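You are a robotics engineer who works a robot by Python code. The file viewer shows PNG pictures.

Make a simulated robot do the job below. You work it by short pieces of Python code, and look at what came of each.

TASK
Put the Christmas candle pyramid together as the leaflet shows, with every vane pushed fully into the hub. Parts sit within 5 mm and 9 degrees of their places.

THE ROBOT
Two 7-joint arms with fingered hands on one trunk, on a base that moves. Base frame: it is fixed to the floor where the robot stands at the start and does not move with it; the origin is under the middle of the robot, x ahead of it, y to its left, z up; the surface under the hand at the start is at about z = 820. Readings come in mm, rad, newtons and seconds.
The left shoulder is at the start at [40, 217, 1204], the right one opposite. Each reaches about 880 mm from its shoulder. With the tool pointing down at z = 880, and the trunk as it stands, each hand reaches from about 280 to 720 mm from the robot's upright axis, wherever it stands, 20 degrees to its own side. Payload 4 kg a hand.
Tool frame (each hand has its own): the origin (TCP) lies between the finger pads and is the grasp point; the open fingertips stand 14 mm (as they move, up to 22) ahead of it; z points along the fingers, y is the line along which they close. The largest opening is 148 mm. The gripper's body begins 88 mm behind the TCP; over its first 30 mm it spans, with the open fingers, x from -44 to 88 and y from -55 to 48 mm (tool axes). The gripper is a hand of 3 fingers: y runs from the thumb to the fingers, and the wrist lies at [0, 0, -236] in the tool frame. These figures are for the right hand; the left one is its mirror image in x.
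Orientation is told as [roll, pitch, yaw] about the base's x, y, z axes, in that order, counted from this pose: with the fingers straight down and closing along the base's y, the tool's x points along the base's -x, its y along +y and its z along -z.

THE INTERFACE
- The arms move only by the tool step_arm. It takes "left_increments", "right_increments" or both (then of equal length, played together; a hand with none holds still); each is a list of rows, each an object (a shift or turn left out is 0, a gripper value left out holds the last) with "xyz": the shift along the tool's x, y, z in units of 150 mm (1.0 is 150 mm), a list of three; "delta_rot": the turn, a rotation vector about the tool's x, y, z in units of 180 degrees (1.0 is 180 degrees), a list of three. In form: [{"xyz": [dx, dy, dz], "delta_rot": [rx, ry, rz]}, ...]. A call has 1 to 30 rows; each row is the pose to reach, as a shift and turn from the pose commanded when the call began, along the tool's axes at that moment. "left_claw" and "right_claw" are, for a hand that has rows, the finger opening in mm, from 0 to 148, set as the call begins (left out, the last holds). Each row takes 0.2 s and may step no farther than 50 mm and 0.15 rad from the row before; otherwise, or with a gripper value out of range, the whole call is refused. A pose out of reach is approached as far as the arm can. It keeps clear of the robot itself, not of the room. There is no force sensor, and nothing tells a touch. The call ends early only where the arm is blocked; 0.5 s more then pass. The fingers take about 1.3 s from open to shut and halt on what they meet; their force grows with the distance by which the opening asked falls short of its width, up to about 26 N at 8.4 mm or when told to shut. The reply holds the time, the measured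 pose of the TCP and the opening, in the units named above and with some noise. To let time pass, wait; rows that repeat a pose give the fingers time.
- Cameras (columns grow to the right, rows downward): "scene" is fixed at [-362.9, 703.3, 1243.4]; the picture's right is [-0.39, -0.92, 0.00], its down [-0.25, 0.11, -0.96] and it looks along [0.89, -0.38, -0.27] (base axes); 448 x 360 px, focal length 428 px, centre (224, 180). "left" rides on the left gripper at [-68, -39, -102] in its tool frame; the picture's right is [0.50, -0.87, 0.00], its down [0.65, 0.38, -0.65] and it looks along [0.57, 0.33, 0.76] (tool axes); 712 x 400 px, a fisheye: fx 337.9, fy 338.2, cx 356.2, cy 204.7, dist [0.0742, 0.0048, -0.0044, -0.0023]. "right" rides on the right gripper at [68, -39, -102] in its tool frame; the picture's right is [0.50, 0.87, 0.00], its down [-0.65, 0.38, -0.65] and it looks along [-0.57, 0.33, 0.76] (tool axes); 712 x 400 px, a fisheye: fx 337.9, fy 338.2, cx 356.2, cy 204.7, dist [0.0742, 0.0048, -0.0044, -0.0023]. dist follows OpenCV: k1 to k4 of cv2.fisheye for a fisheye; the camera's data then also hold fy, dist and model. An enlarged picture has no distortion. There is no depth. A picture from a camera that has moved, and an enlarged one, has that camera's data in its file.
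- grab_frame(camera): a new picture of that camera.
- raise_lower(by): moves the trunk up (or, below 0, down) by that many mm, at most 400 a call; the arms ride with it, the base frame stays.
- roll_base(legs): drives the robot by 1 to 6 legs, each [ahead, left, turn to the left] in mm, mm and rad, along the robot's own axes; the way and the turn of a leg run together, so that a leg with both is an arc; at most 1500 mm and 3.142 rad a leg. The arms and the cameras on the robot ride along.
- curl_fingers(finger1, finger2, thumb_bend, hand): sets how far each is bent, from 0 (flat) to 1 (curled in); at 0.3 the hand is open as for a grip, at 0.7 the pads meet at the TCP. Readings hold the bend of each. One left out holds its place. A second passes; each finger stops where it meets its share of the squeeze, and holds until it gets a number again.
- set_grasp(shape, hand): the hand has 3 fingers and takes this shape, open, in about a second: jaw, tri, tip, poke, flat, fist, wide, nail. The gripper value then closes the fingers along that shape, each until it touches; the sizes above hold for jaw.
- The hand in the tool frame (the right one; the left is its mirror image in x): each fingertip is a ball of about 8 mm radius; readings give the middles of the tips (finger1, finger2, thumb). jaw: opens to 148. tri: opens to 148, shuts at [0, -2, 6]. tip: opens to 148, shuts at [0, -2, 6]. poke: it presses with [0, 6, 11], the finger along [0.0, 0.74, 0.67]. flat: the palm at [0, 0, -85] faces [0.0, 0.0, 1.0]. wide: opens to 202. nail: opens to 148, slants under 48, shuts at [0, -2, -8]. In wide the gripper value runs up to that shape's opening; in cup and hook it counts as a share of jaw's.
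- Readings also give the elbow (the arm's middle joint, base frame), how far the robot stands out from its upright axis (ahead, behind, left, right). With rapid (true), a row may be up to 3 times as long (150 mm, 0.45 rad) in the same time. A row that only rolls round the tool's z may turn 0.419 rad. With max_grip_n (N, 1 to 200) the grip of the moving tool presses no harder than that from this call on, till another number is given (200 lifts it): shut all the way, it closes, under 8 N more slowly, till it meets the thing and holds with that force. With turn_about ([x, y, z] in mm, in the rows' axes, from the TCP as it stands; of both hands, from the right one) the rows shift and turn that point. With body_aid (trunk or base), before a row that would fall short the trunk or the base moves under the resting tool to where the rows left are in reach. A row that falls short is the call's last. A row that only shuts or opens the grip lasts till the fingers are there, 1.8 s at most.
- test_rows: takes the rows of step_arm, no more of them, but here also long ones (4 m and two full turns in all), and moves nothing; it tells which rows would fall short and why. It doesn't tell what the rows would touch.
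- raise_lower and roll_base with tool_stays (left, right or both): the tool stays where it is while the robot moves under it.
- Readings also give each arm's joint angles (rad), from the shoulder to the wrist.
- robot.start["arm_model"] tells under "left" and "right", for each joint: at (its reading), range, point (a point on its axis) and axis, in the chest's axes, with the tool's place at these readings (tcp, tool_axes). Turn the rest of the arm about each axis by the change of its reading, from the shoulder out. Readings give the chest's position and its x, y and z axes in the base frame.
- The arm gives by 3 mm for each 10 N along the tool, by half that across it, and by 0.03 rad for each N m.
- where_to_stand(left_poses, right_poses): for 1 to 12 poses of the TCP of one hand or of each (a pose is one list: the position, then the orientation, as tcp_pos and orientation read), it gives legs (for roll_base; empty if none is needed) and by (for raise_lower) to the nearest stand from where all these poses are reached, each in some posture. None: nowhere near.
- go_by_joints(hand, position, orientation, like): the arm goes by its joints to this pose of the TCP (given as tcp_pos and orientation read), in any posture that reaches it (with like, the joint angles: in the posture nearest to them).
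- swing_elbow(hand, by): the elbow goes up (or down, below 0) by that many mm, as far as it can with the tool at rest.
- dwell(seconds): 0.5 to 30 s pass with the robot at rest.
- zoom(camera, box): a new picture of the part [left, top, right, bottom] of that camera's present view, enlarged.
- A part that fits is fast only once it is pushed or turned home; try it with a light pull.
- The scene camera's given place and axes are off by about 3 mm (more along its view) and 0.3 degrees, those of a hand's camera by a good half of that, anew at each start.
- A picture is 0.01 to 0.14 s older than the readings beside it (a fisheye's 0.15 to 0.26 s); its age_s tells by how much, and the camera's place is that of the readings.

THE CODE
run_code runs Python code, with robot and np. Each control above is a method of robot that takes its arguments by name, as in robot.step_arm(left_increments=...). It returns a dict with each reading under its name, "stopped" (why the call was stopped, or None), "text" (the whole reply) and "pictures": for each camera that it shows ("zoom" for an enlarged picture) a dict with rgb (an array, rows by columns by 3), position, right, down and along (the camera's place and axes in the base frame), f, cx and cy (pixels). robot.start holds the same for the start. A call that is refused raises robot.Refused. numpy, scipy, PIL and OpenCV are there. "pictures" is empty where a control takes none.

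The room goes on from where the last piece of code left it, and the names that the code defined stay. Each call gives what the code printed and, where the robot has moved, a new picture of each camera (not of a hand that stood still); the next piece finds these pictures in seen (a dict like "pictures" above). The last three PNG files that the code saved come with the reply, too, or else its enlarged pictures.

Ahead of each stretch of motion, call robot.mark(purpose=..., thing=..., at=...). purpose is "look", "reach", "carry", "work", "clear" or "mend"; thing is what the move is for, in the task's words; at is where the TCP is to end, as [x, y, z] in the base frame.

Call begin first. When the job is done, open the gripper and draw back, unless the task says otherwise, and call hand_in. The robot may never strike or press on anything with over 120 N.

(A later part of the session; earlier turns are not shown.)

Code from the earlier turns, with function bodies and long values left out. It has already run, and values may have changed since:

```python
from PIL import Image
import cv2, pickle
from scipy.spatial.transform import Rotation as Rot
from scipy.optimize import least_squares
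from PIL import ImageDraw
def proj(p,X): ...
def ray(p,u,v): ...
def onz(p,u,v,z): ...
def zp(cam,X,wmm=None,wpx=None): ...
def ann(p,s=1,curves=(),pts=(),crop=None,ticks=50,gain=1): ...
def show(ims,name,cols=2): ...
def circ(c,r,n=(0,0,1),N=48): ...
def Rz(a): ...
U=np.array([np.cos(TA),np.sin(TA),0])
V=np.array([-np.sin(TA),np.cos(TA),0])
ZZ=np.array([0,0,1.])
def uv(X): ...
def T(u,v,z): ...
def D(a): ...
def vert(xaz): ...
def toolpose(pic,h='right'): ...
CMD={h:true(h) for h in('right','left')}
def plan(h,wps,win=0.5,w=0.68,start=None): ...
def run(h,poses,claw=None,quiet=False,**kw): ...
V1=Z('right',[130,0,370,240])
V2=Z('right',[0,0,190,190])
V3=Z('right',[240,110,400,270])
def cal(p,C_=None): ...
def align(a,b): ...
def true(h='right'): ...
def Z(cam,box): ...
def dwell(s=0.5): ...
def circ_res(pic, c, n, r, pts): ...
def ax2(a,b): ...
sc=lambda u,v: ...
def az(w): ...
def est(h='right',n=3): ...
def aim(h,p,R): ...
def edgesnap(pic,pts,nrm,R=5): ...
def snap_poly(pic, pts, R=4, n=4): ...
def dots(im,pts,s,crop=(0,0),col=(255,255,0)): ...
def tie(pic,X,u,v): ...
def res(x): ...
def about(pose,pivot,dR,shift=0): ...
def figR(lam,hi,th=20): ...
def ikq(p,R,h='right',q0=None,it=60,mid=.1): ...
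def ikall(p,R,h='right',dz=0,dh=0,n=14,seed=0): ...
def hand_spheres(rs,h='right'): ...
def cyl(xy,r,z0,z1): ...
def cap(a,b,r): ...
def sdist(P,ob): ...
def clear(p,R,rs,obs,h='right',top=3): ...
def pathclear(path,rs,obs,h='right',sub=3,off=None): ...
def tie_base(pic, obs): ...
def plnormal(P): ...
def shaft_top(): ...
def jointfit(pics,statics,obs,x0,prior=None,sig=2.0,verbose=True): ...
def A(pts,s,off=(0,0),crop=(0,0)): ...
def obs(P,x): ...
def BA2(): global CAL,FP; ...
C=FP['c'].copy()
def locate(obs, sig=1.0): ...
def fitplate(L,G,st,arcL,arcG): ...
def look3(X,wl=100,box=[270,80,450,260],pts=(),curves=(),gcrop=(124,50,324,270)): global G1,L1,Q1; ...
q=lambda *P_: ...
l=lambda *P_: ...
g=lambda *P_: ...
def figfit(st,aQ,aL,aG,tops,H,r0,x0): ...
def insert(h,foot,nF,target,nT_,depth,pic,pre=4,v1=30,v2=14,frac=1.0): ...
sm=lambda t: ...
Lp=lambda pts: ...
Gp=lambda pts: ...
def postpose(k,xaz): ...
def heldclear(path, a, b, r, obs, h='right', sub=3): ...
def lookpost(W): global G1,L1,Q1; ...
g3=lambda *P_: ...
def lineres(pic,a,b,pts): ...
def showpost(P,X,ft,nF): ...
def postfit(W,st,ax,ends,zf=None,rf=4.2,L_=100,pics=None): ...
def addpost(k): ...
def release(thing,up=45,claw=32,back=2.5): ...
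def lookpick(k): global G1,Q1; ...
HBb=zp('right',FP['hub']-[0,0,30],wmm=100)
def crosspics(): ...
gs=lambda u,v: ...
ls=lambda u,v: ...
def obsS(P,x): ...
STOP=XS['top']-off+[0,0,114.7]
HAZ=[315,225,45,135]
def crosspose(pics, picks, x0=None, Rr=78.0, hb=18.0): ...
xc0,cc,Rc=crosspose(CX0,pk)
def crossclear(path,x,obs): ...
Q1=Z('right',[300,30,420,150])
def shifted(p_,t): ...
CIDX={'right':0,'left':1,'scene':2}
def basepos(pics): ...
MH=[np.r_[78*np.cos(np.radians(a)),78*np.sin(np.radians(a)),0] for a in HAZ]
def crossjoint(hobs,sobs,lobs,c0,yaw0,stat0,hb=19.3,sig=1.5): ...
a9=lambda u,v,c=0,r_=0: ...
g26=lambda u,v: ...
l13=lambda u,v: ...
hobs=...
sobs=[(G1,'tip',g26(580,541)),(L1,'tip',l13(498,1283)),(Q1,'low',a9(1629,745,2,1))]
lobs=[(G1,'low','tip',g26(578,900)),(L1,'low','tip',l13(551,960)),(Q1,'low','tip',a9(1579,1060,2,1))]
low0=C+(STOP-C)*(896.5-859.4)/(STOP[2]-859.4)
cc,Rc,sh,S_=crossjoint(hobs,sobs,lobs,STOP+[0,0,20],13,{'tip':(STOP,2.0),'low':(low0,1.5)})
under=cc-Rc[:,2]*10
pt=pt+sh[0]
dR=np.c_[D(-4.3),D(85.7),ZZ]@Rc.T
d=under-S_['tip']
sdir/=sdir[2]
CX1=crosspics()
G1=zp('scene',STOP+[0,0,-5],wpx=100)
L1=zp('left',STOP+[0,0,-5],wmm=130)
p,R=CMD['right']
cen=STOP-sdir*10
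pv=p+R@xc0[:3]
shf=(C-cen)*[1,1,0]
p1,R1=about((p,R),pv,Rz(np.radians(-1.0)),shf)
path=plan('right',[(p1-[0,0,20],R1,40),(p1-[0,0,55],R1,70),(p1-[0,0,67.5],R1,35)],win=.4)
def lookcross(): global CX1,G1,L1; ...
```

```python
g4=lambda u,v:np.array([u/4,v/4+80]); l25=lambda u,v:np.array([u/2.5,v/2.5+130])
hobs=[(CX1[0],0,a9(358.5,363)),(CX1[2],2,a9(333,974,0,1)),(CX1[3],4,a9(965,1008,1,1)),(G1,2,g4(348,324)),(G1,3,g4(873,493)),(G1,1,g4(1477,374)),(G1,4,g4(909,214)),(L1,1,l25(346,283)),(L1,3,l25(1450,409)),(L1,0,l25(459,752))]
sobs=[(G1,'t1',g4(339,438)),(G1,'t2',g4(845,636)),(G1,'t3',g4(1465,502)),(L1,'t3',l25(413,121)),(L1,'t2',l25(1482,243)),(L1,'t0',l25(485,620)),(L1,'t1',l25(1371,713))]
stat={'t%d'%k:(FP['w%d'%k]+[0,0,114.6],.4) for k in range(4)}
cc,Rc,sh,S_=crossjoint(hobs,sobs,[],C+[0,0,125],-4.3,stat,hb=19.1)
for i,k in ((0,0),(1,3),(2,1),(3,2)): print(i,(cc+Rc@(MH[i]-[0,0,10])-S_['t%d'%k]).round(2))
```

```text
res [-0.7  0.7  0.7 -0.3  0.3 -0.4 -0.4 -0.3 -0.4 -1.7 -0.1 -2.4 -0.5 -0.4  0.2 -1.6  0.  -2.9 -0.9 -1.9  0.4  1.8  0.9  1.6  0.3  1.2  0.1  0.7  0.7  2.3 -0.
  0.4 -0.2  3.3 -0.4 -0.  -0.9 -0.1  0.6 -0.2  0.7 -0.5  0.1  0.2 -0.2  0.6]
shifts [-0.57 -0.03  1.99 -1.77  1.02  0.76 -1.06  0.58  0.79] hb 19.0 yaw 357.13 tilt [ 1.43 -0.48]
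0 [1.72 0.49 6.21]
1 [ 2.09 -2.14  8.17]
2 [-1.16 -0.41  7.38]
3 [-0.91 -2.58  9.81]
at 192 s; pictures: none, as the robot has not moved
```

```python
pairs=[(G1,1,g4(348,324),g4(339,438)),(G1,2,g4(873,493),g4(845,636)),(G1,3,g4(1477,374),g4(1465,502)),(L1,3,l25(346,283),l25(413,121)),(L1,2,l25(1450,409),l25(1482,243)),(L1,0,l25(459,752),l25(485,620))]
rows=[];b=[];Hs=[]
for pic,k,hp_,tp_ in pairs:
    Pc=cal(pic); W=FP['w%d'%k]+[0,0,114.6]; o1,d1=ray(Pc,*tp_); Xt=o1+d1*((W-o1)@d1)
    o2,d2=ray(Pc,*hp_); e=np.cross(d2,ZZ); e/=np.linalg.norm(e); lat=(o2-Xt)@e
    hd=d2*[1,1,0]; t=((Xt-o2)@hd)/(hd@hd); hz=(o2+d2*t-Xt)[2]
    rr=W-C; rows.append([e[0],e[1],e@np.cross(ZZ,rr)]); b.append(lat); Hs.append((k,hz,hd/np.linalg.norm(hd),-d2[2]/np.linalg.norm(hd)))
    print(pic['cam'],k,'lat',lat.round(2),'e',e.round(2),'apparent h',hz.round(2))
s,*_=np.linalg.lstsq(np.array(rows),np.array(b),rcond=None); print('dx,dy,yaw',s[:2],np.degrees(s[2]),'res',np.array(rows)@s-b)
for k,hz,hd,tn in Hs:
    dd=np.r_[s[:2],0]+s[2]*np.cross(ZZ,FP['w%d'%k]-C); print(k,'height of top face over tenon',(hz-(dd@hd)*tn).round(2),'offset',dd[:2])
```

```text
scene 1 lat 1.02 e [-0.45 -0.9   0.  ] apparent h 16.76
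scene 2 lat 2.9 e [-0.51 -0.86  0.  ] apparent h 19.36
scene 3 lat 0.57 e [-0.59 -0.81  0.  ] apparent h 18.28
left 3 lat 2.0 e [-0.05 -1.    0.  ] apparent h 19.92
left 2 lat 2.19 e [ 0.27 -0.96  0.  ] apparent h 19.99
left 0 lat -0.65 e [ 0.01 -1.    0.  ] apparent h 17.46
dx,dy,yaw [-0.12 -1.01] 1.4405962155099945 res [-0.36 -0.03  0.29  0.05 -0.    0.06]
1 height of top face over tenon 17.2 offset [-1.72  0.12]
2 height of top face over tenon 19.28 offset [-1.24 -2.61]
3 height of top face over tenon 17.61 offset [ 1.49 -2.14]
3 height of top face over tenon 18.99 offset [ 1.49 -2.14]
2 height of top face over tenon 21.11 offset [-1.24 -2.61]
0 height of top face over tenon 17.01 offset [1.01 0.6 ]
at 192 s; pictures: none, as the robot has not moved
```

```python
p,R=CMD['right']; pv=p+R@xc0[:3]-[0,0,10]
dR=Rz(np.radians(-1.43))@align(ax2(*np.radians([1.2,-.55])),ZZ)
p1,R1=about((p,R),pv,dR,np.array([-0.1,1.05,0]))
path=plan('right',[(p1-[0,0,3],R1,8,.1),(p1-[0,0,5],R1,10),(p1-[0,0,22.6],R1,16)],win=.35); print(len(path))
run('right',path); lookcross()
```

```text
11
t=194.8 right uv=[183.4   97.67] z=979.9 err=[-0.91 -1.15  1.69] rot=[ 0.12 -0.07 -0.19] w=18.2 bend=[0.66, 0.66, 0.65] q=[1.419, 0.524, -1.29, 1.792, -2.494, 2.229, 2.133] elbow=[ 266. -170.],1159.1 chest=1199.6 stopped=None
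at 195 s; pictures: scene, right, a.png, b.png, c.png
```

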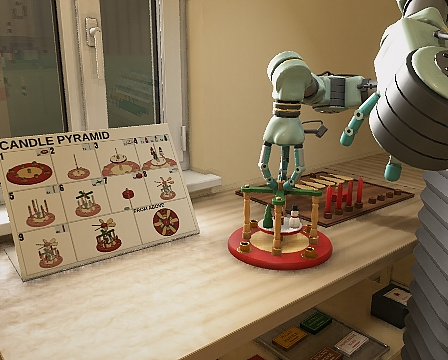

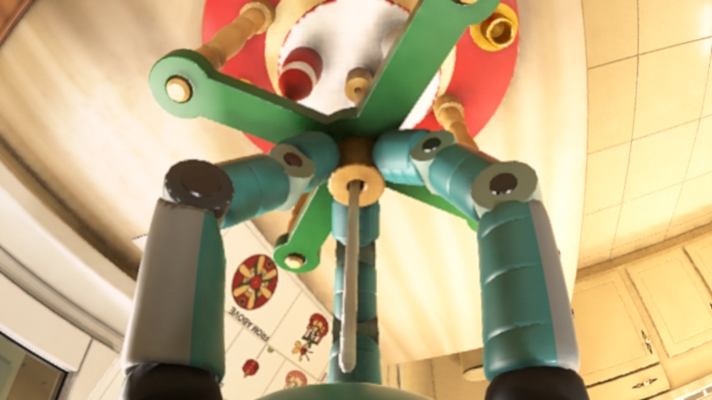

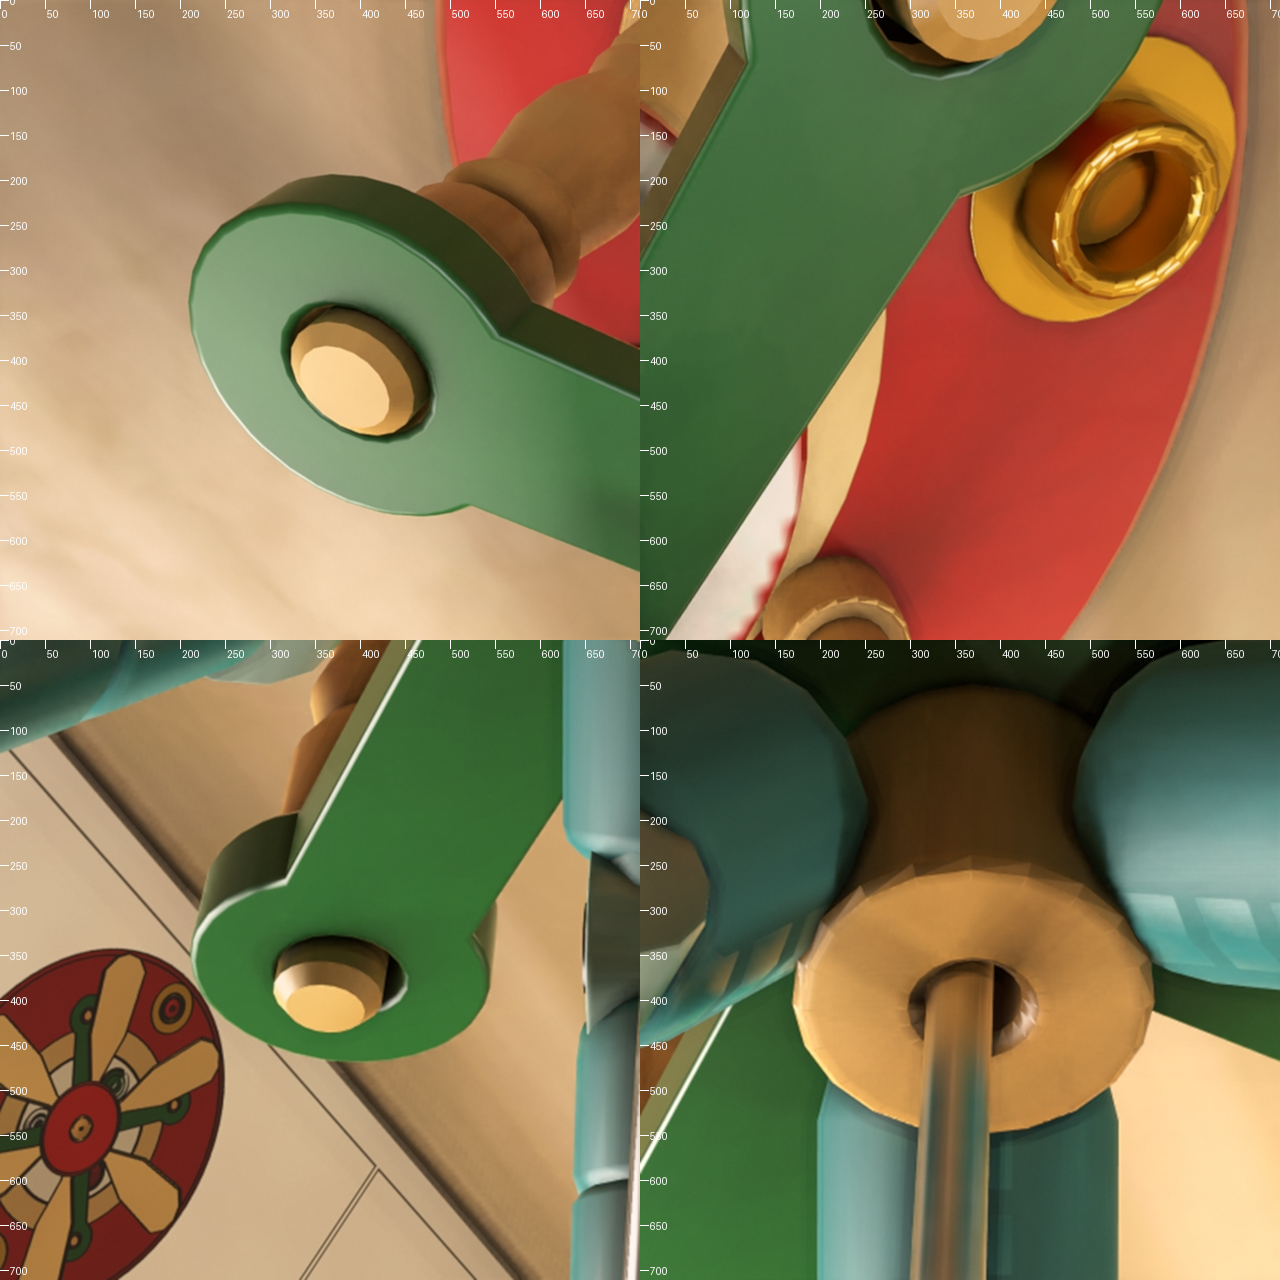

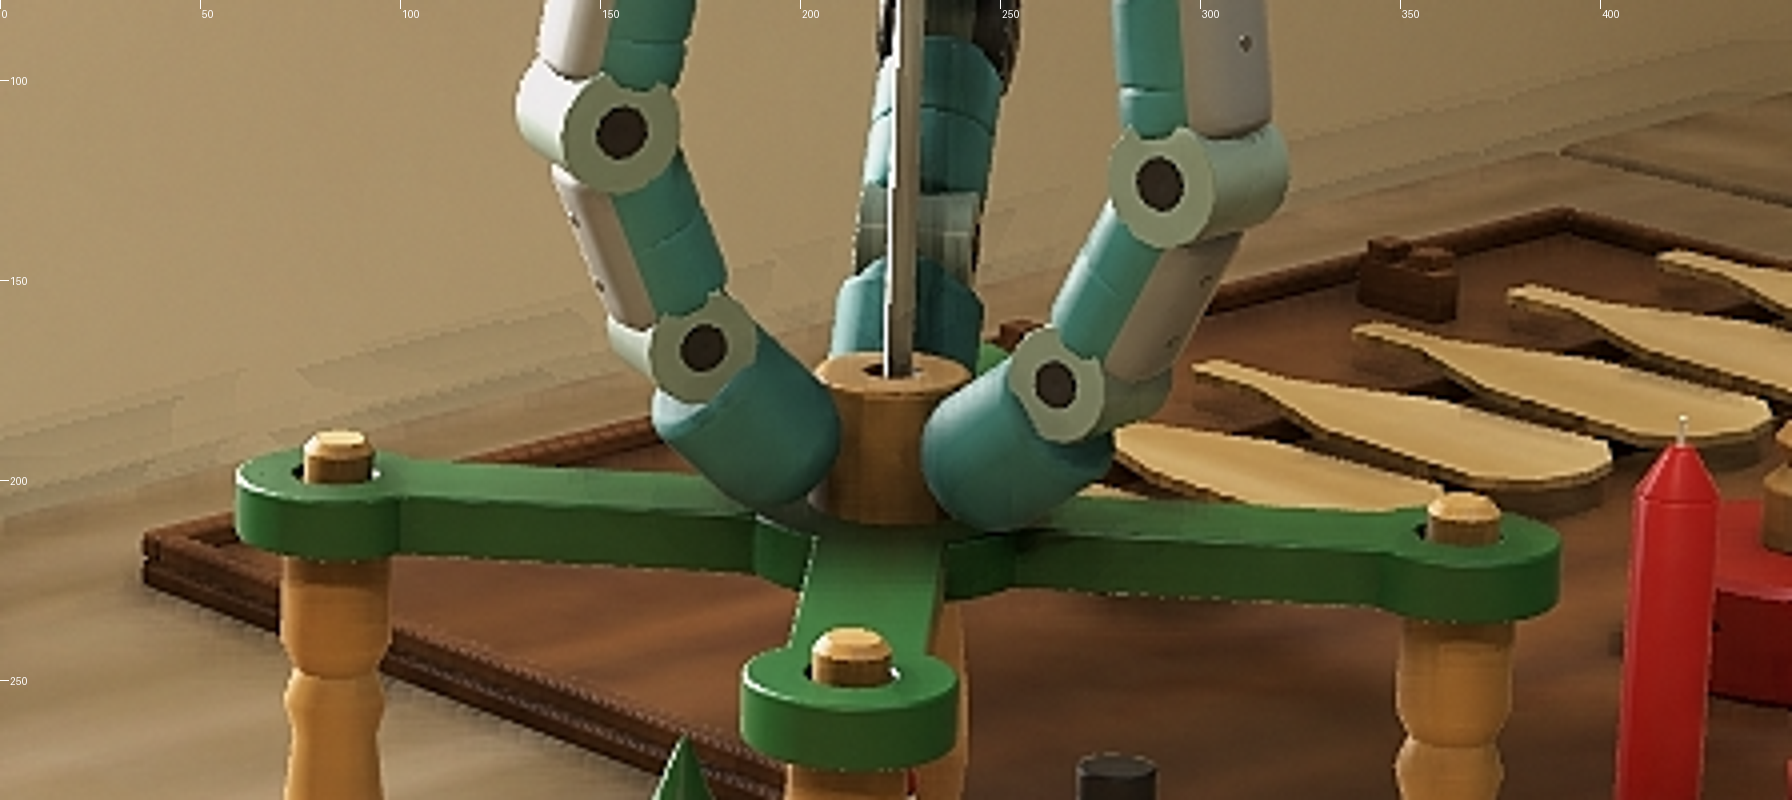

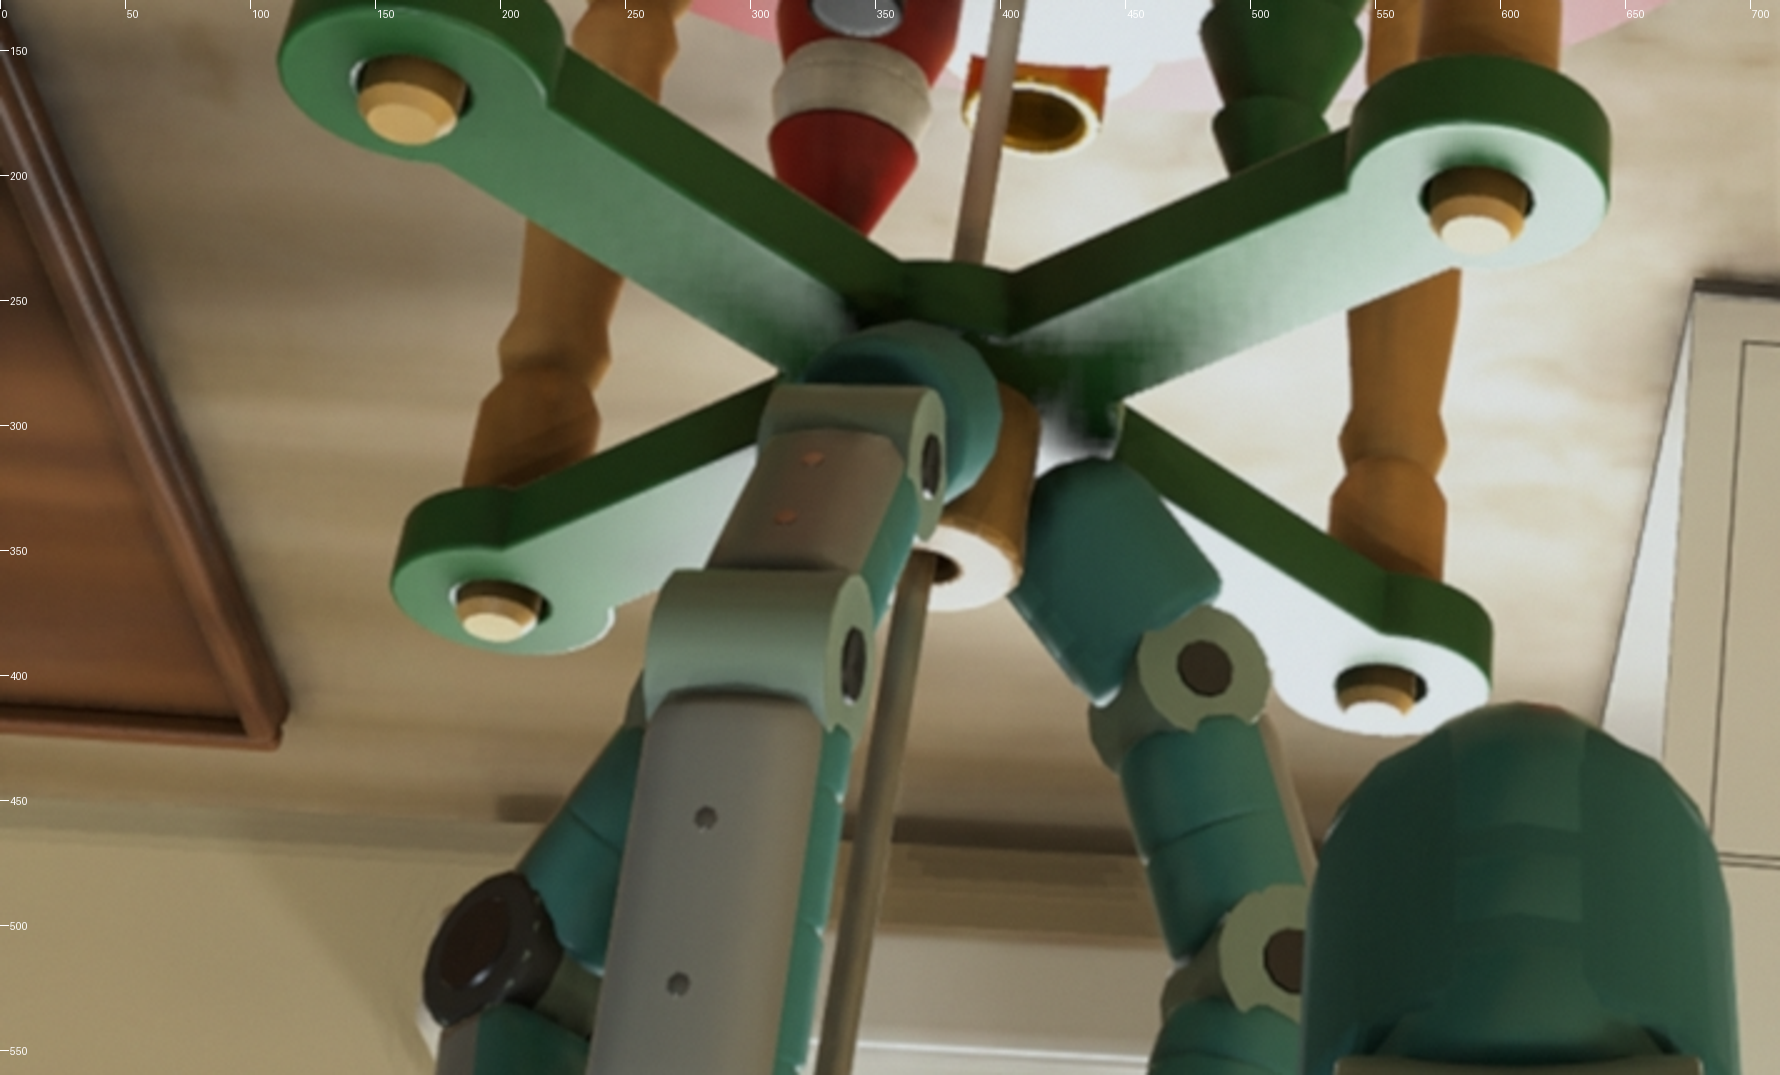

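```python
A1=Z('scene',[95,170,170,230]); A2=Z('scene',[140,165,215,225]); A3=Z('scene',[10,215,100,287]); A4=Z('scene',[75,200,195,290])
show([ann(A1,2,ticks=0),ann(A2,2,ticks=0),ann(A3,2,ticks=0),ann(A4,2,ticks=0)],'a.png')
B1=Z('right',[215,315,300,400]); B2=Z('right',[275,300,345,370]); B3=Z('right',[215,245,290,320])
show([ann(B1,.9,ticks=0),ann(B2,.9,ticks=0),ann(B3,.9,ticks=0)],'b.png',cols=3)
```

```text
at 195 s; pictures: a.png, b.png
```

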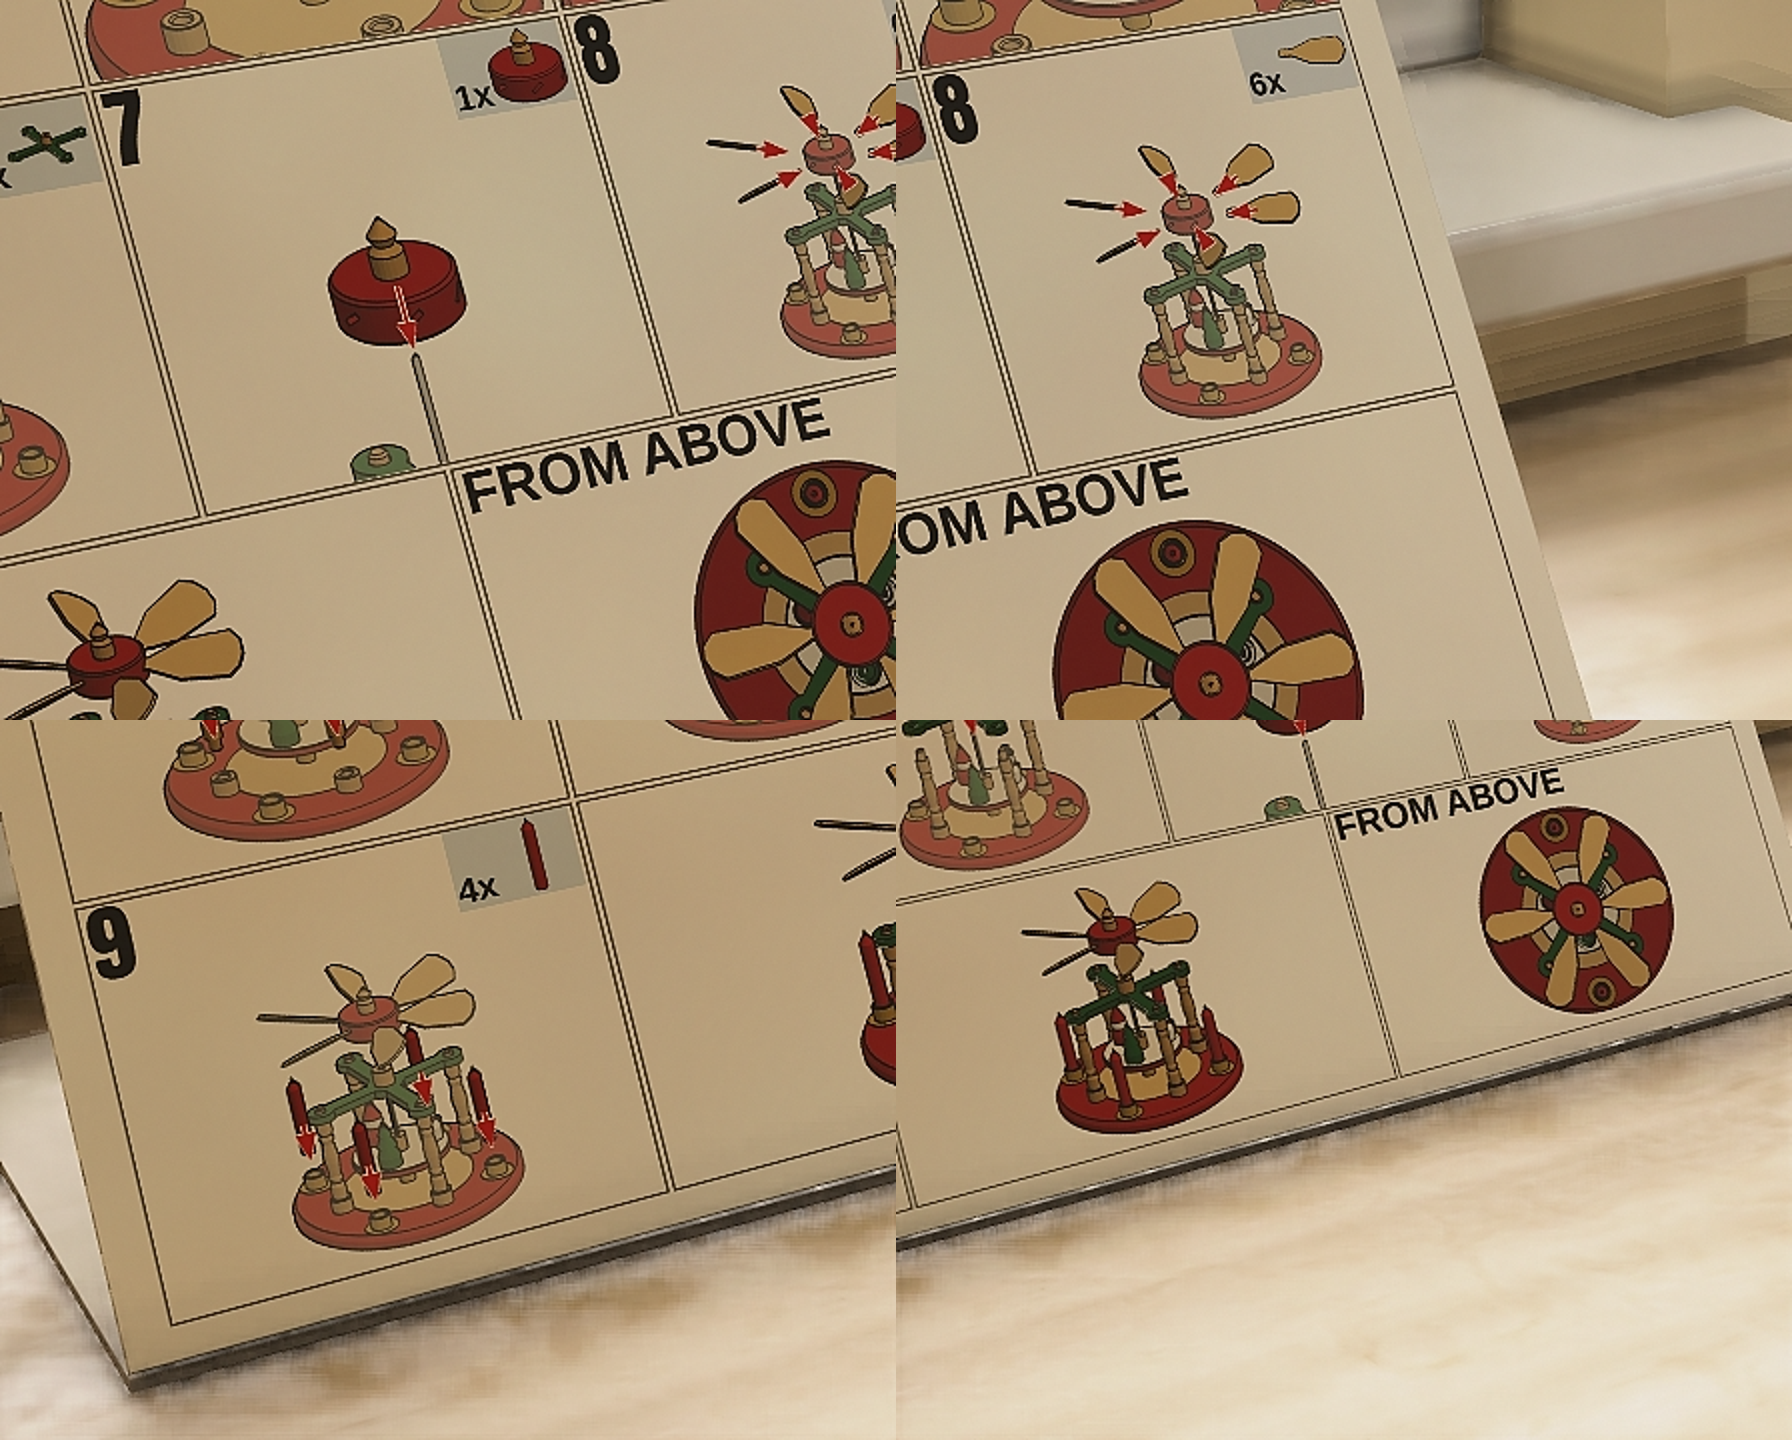

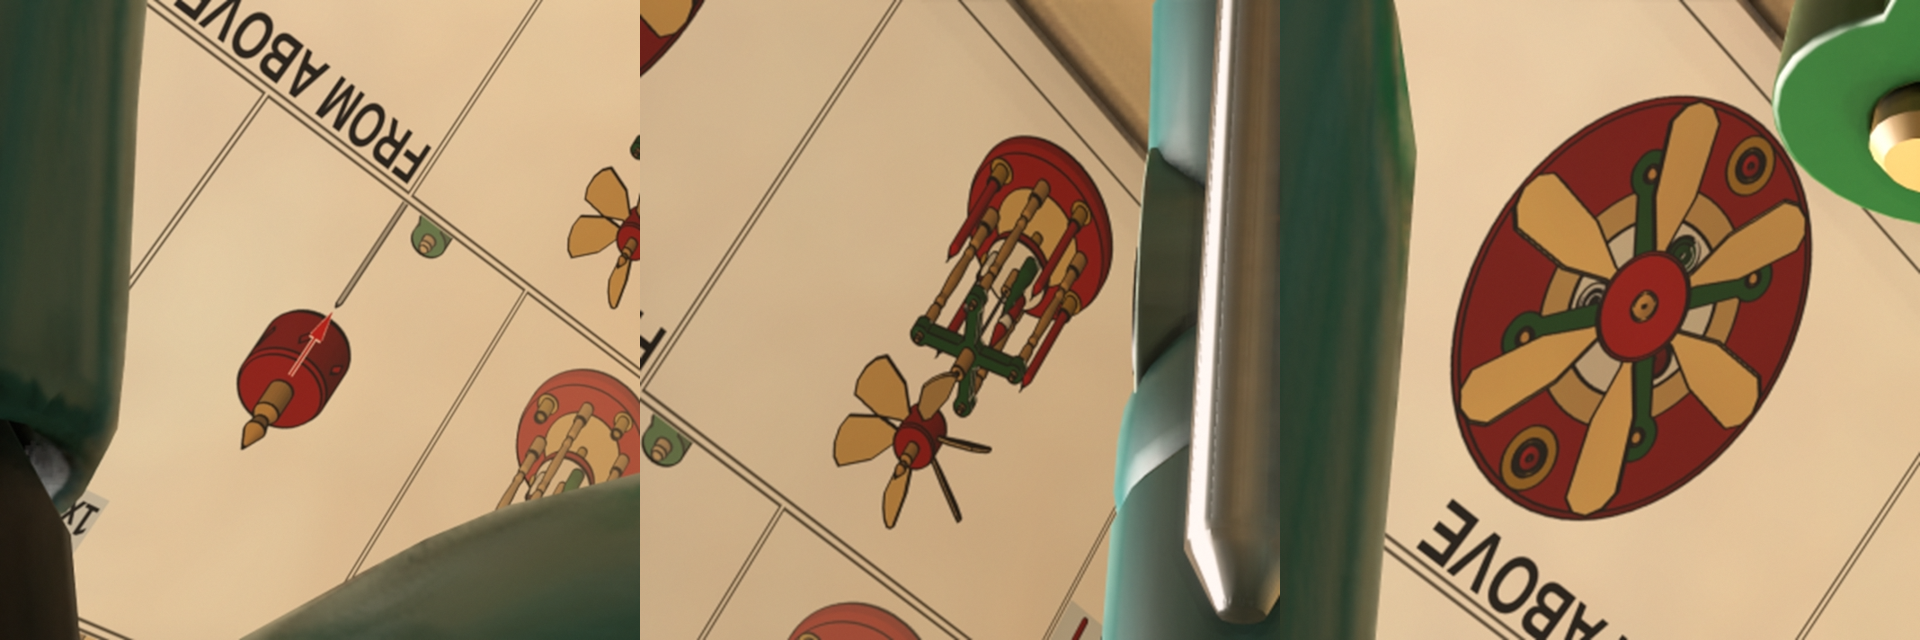

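```python
HC=FP['hub']*[1,1,0]
h13=lambda u,v:np.array([u-925,v-925])/1.3
# fit top-face circle, outer circle and bottom arc in HBb
topi=snap_poly(HBb,[h13(*a) for a in [(1282,1345),(1283,1310),(1305,1275),(1360,1263),(1450,1280),(1540,1325),(1630,1400),(1695,1485),(1716,1555),(1700,1605)]],R=3)
topo=snap_poly(HBb,[h13(*a) for a in [(1290,1272),(1320,1250),(1370,1245),(1460,1264),(1560,1318),(1650,1395),(1715,1480),(1737,1550)]],R=3)
bot=snap_poly(HBb,[h13(*a) for a in [(1490,1223),(1560,1234),(1640,1275),(1720,1340),(1780,1415),(1808,1480)]],R=3)
Pc=cal(HBb)
def res(x):
    c=np.r_[x[:2],0]
    return circ_res(Pc,c+[0,0,x[2]],ZZ,x[3],topi)+circ_res(Pc,c+[0,0,x[2]-x[5]],ZZ,x[4],topo)+circ_res(Pc,c+[0,0,825.3],ZZ,x[4],bot)+[(x[5]-(x[4]-x[3]))*3]+list((x[:2]-HC[:2])*1.0)
s=least_squares(res,[HC[0],HC[1],850,29,31,2]); print(s.x,np.std(s.fun),s.x[:2]-HC[:2])
def unwrap(pic,c,Rr,a0,a1,z0,z1,sc=12,n=ZZ):
    M=align(ZZ,n); aa=np.radians(np.arange(a0,a1,np.degrees(1/sc/Rr))); zz=np.arange(z1,z0,-1/sc); AA,Z_=np.meshgrid(aa,zz)
    Pp=(np.outer(np.cos(AA.ravel())*Rr,U)+np.outer(np.sin(AA.ravel())*Rr,V)+np.outer(Z_.ravel(),ZZ))@M.T+c
    q_=proj(pic,Pp).astype(np.float32)-.5
    im=cv2.remap(pic['rgb'],q_[:,0].reshape(AA.shape),q_[:,1].reshape(AA.shape),cv2.INTER_CUBIC)
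    im=Image.fromarray((255*(im/255.)**.6).astype(np.uint8)); d=ImageDraw.Draw(im)
    for a in range(int(np.ceil(a0/10)*10),int(a1),10):
        x_=np.radians(a-a0)*Rr*sc; d.line([(x_,0),(x_,10)],fill='white'); d.text((x_+2,10),str(a),fill='white')
    for z in range(int(np.ceil(z0/5)*5),int(z1)+1,5):
        y=(z1-z)*sc; d.line([(0,y),(10,y)],fill='white'); d.text((12,y-5),str(z),fill='white')
    return im
hc_=np.r_[s.x[:2],825]
print(az(Pc['position']-hc_))
unwrap(Pc,hc_,s.x[4],190,360,-2,28,sc=16).save('a.png')
```

```text
[ 677.98 -128.41  847.95   30.36   32.35    2.1 ] 0.9122225103855109 [-1.56  1.5 ]
266.3837748868936
at 195 s; pictures: a.png
```

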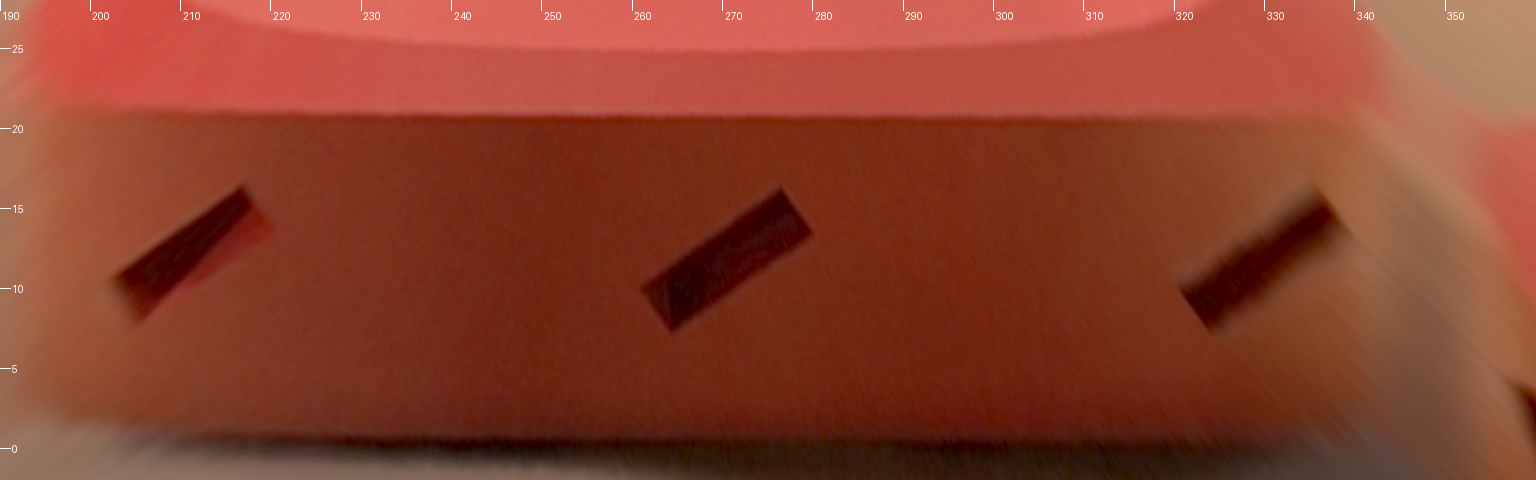

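```python
show([ann(cal(V1),1.3),ann(cal(V2),1.3),ann(cal(V3),1.3)],'a.png',cols=2)
for k in ('v3tab','v2tab','v3cl','v3cr','v4cl','v4cr','v3sr','v3sl'): print(k,uv(FP[k]),FP[k][2].round(1))
```

```text
v3tab [ 517.58 -388.61] 835.8
v2tab [ 517.32 -336.49] 835.7
v3cl [ 423.45 -368.38] 835.3
v3cr [ 423.63 -409.83] 836.1
v4cl [ 423.6 -420.5] 835.2
v4cr [ 423.76 -462.05] 835.9
v3sr [ 467.46 -406.84] 835.7
v3sl [ 467.32 -370.89] 835.5
at 195 s; pictures: a.png
```

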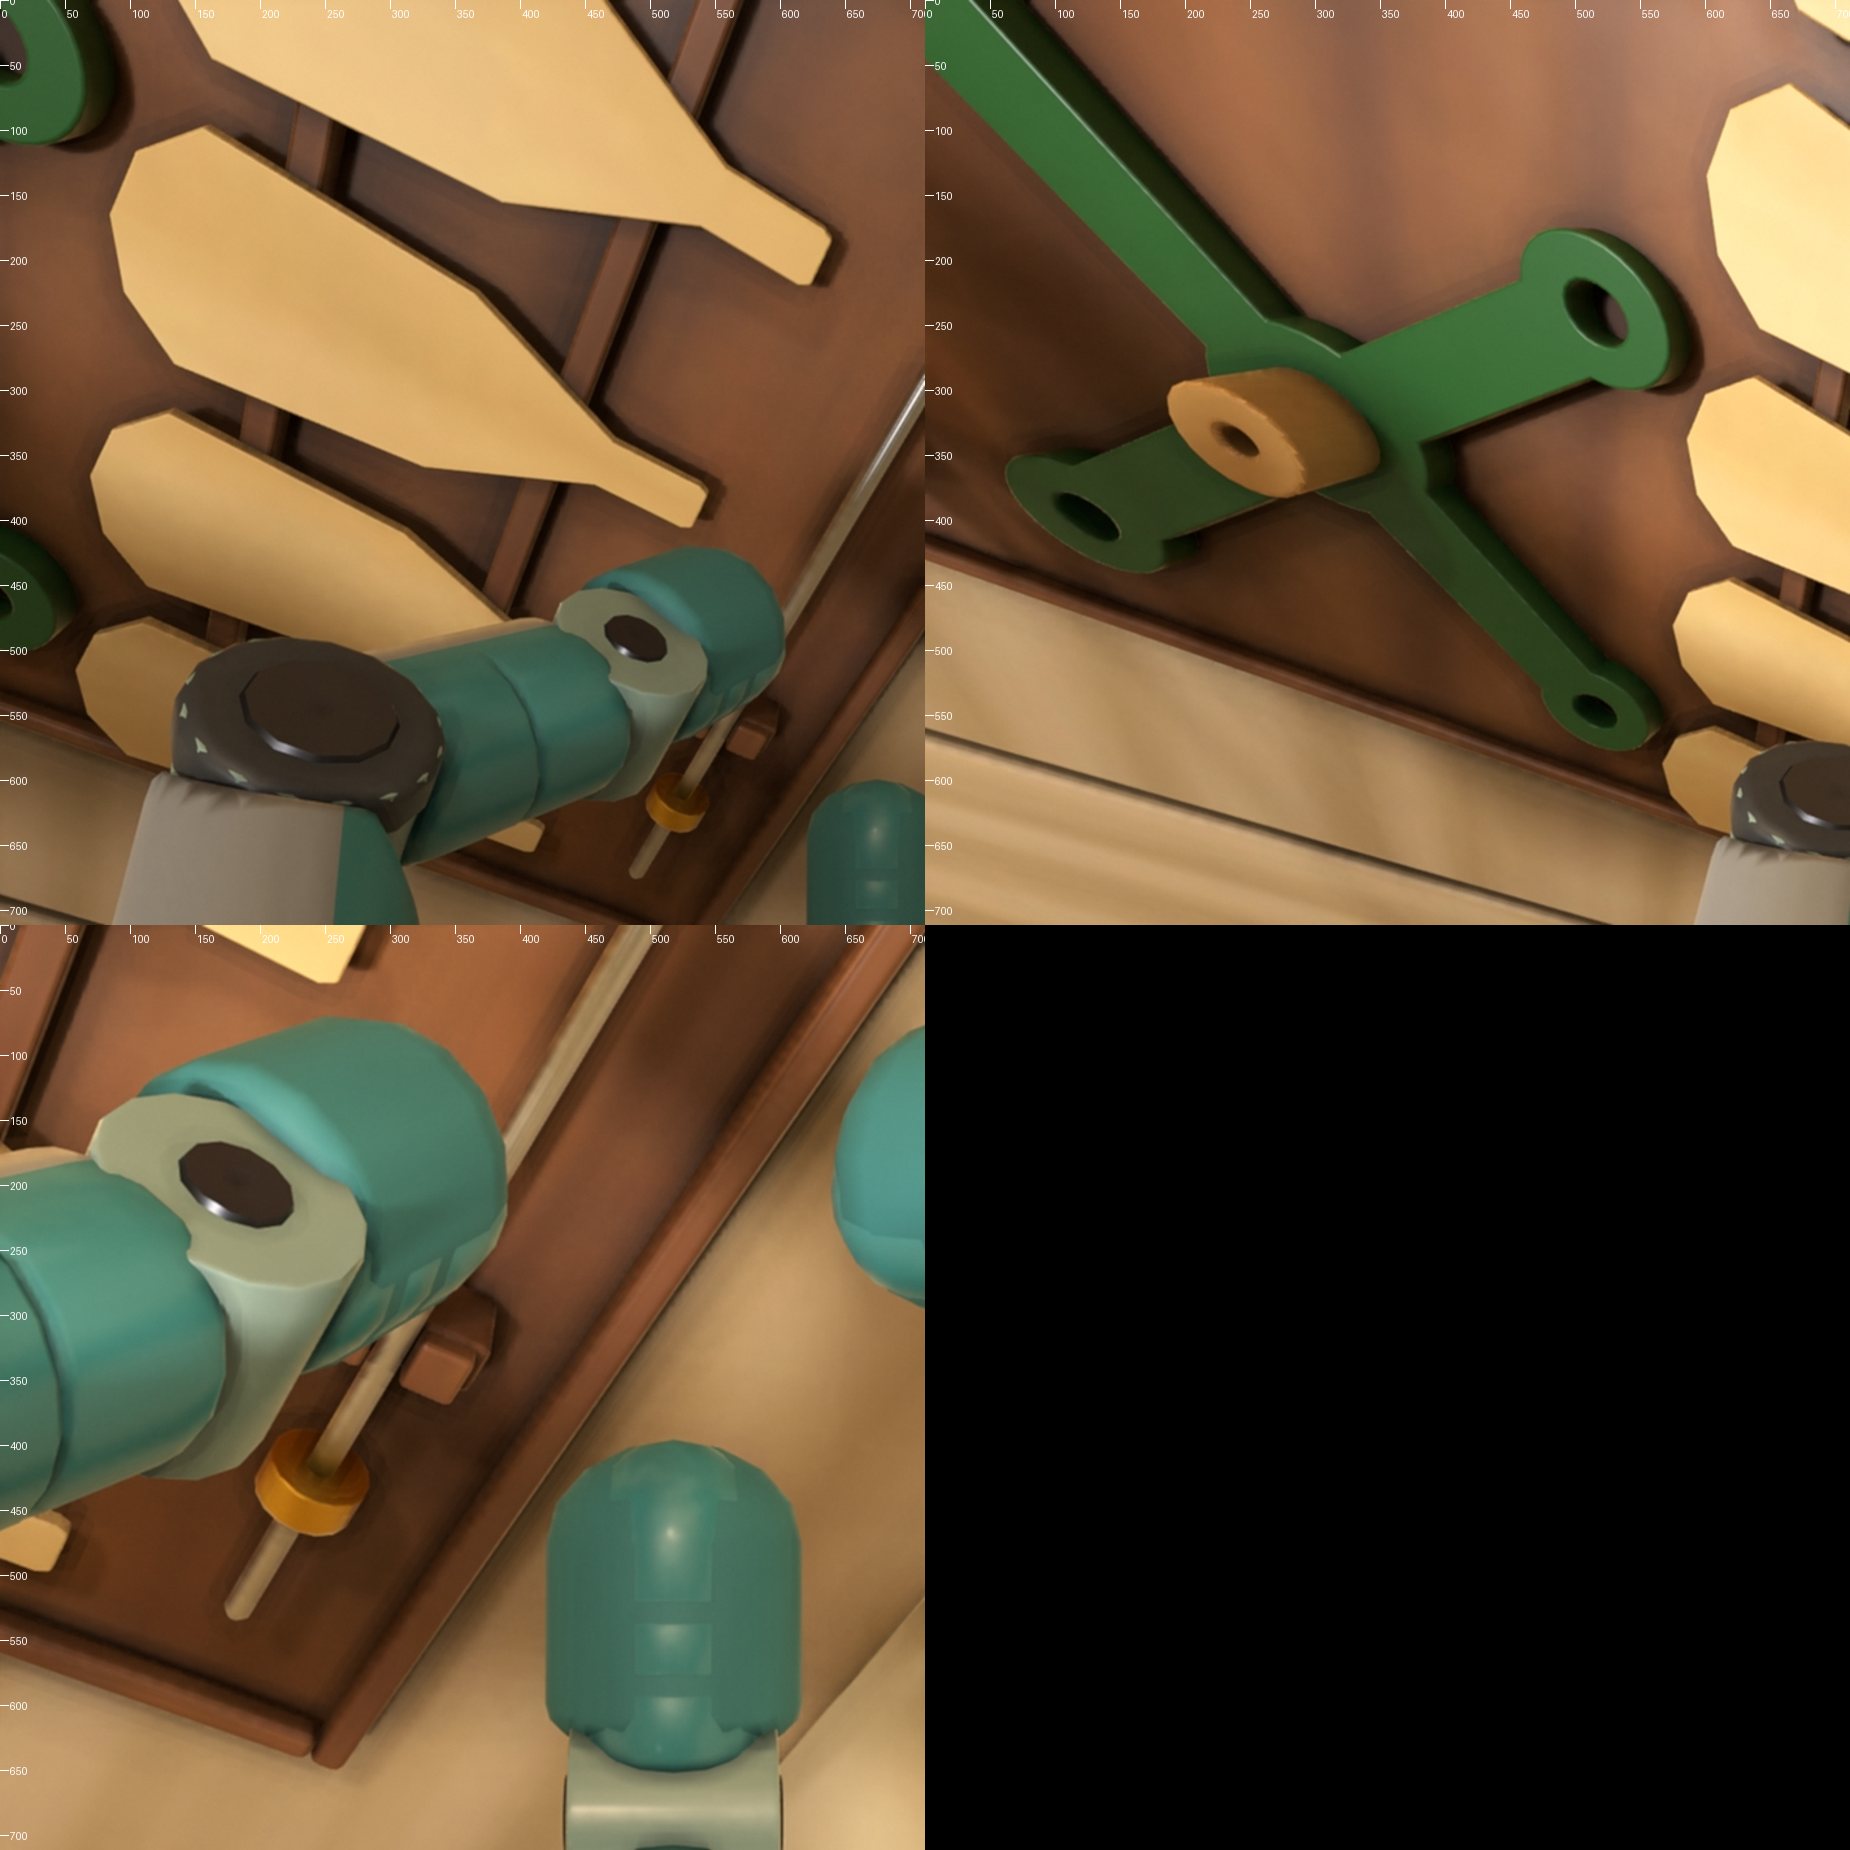

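```python
vv=[(205,128),(135,151),(110,214),(124,291),(175,364),(425,466),(595,484),(681,526),(692,526),(707,494),(703,486),(613,441),(474,292)]
for a in vv:
    X_=onz(cal(V1),a[0]/1.3,a[1]/1.3,835.7); u_,v_=uv(X_); print(a,round(517.5-u_,1),round(v_+388.7,1))
SL=35
def vaneframe(th):  # columns: outward axis, width axis (CCW, rising), upper normal
    r_=D(th); t_=D(th+90); w_=np.cos(np.radians(SL))*t_+np.sin(np.radians(SL))*ZZ; return np.c_[r_,w_,np.cross(r_,w_)]
VF0=np.c_[D(180),D(270),ZZ]
for name,xa in (('thumb',90),('f1',210),('f2',330)):
    Rt_=vert(xa); Rrel=VF0.T@Rt_
    print(name)
    for v_ in (-232,-493): print('  tray',v_,ikall(T(464,v_,841),Rt_))
    for th in (55,90,116,145,176,236,296,330,356):
        F=vaneframe(th); p_=C*[1,1,0]+[0,0,1040]+F@[72,0,6]
        print('  ',th,ikall(p_,F@Rrel,n=8))
```

```text
(205, 128) 93.9 19.9
(135, 151) 103.2 10.9
(110, 214) 106.0 -1.1
(124, 291) 102.9 -13.0
(175, 364) 93.9 -21.9
(425, 466) 49.8 -18.5
(595, 484) 20.0 -5.5
(681, 526) 2.0 -5.3
(692, 526) 0.1 -4.2
(707, 494) 0.2 3.6
(703, 486) 1.6 4.7
(613, 441) 20.0 4.4
(474, 292) 50.2 17.3
thumb
  tray -232 [ 1.45  1.19 -1.82  1.26 -1.91  1.43 -2.7 ] e=0.0 mg=0.30 elb=[ 270. -409.],1173
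  tray -493 [ 0.9   1.55 -1.38  1.04 -1.71  1.37  2.97] e=4.2 mg=-4.18 elb=[ 207. -524.],1182
   55 [ 1.63  0.61 -1.55  1.28 -1.48  1.61 -0.02] e=0.0 mg=1.01 elb=[ 277. -195.],1219
   90 [ 1.68  0.31 -1.69  0.88 -1.54  2.08 -0.89] e=0.0 mg=0.71 elb=[232. -96.],1235
   116 [ 1.74  0.11 -1.93  0.72 -1.59  2.36 -1.5 ] e=0.0 mg=0.51 elb=[187. -42.],1252
   145 [ 1.82  0.01 -2.07  0.85 -1.67  2.44 -1.94] e=0.0 mg=0.41 elb=[160. -21.],1276
   176 [ 1.92  0.   -2.11  1.19 -1.7   2.31 -2.14] e=0.0 mg=0.41 elb=[151. -27.],1312
   236 [ 2.14  0.13 -2.14  1.93 -1.89  1.91 -2.4 ] e=0.0 mg=0.43 elb=[162. -81.],1383
   296 [ 2.35  0.44 -2.42  2.35 -2.31  1.29 -2.84] e=0.0 mg=0.15 elb=[ 203. -204.],1422
   330 [ 1.7   0.93 -1.59  2.24 -2.46  1.54  2.24] e=0.0 mg=0.28 elb=[ 288. -313.],1230
   356 [ 1.71  0.95 -1.63  2.   -2.03  1.19  1.64] e=0.0 mg=0.51 elb=[ 288. -321.],1231
f1
  tray -232 [ 1.35  1.2  -1.67  1.26 -1.98  1.49  1.47] e=0.0 mg=0.88 elb=[ 268. -412.],1163
  tray -493 [ 0.82  1.55 -1.29  1.04 -1.72  1.37  0.89] e=0.0 mg=1.00 elb=[ 207. -524.],1181
   55 [ 1.59  0.61 -1.47  1.28 -1.55  1.66 -2.11] e=0.0 mg=0.89 elb=[ 277. -195.],1208
   90 [ 1.68  0.31 -1.7   0.88 -1.54  2.08 -2.97] e=2.6 mg=-2.64 elb=[232. -96.],1235
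   116 [ 1.72  0.12 -1.86  0.72 -1.68  2.39  2.69] e=0.0 mg=0.32 elb=[189. -43.],1247
   145 [ 1.81  0.02 -2.06  0.85 -1.68  2.45  2.25] e=0.0 mg=0.41 elb=[161. -22.],1274
   176 [ 1.91  0.01 -2.09  1.19 -1.73  2.34  2.04] e=0.0 mg=0.41 elb=[154. -27.],1309
   236 [ 2.08  0.16 -2.07  1.93 -1.98  2.02  1.75] e=0.0 mg=0.50 elb=[175. -83.],1366
   296 [ 2.08  0.62 -2.05  2.35 -2.49  1.73  1.03] e=0.0 mg=0.16 elb=[ 256. -226.],1340
   330 [ 1.84  0.92 -1.78  2.24 -2.4   1.42  0.25] e=0.0 mg=0.28 elb=[ 285. -314.],1260
   356 [ 1.75  0.95 -1.69  2.   -2.    1.15 -0.43] e=0.0 mg=0.51 elb=[ 287. -322.],1240
f2
  tray -232 [ 1.36  1.2  -1.69  1.26 -1.98  1.48 -0.62] e=0.0 mg=0.88 elb=[ 268. -411.],1164
  tray -493 [ 0.65  1.55 -1.11  1.04 -1.73  1.38 -1.2 ] e=0.0 mg=1.00 elb=[ 206. -524.],1180
   55 [ 1.66  0.61 -1.6   1.28 -1.43  1.57  2.07] e=0.0 mg=0.93 elb=[ 277. -196.],1227
   90 [ 1.68  0.31 -1.7   0.88 -1.53  2.08  1.21] e=0.0 mg=0.71 elb=[232. -95.],1236
   116 [ 1.74  0.11 -1.93  0.72 -1.6   2.36  0.59] e=0.0 mg=0.51 elb=[187. -42.],1252
   145 [ 1.82  0.01 -2.07  0.85 -1.67  2.45  0.16] e=0.0 mg=0.41 elb=[160. -21.],1275
   176 [ 1.92  0.01 -2.1   1.19 -1.72  2.33 -0.05] e=0.0 mg=0.41 elb=[153. -27.],1310
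   236 [ 2.09  0.16 -2.08  1.93 -1.97  2.   -0.33] e=0.0 mg=0.48 elb=[173. -82.],1369
   296 [ 2.09  0.62 -2.06  2.35 -2.48  1.72 -1.05] e=0.0 mg=0.16 elb=[ 255. -226.],1343
   330 [ 1.89  0.91 -1.84  2.24 -2.38  1.37 -1.82] e=0.0 mg=0.27 elb=[ 283. -314.],1270
   356 [ 1.87  0.94 -1.86  2.   -1.94  1.04 -2.48] e=0.0 mg=0.51 elb=[ 284. -321.],1264
at 195 s; pictures: none, as the robot has not moved
```

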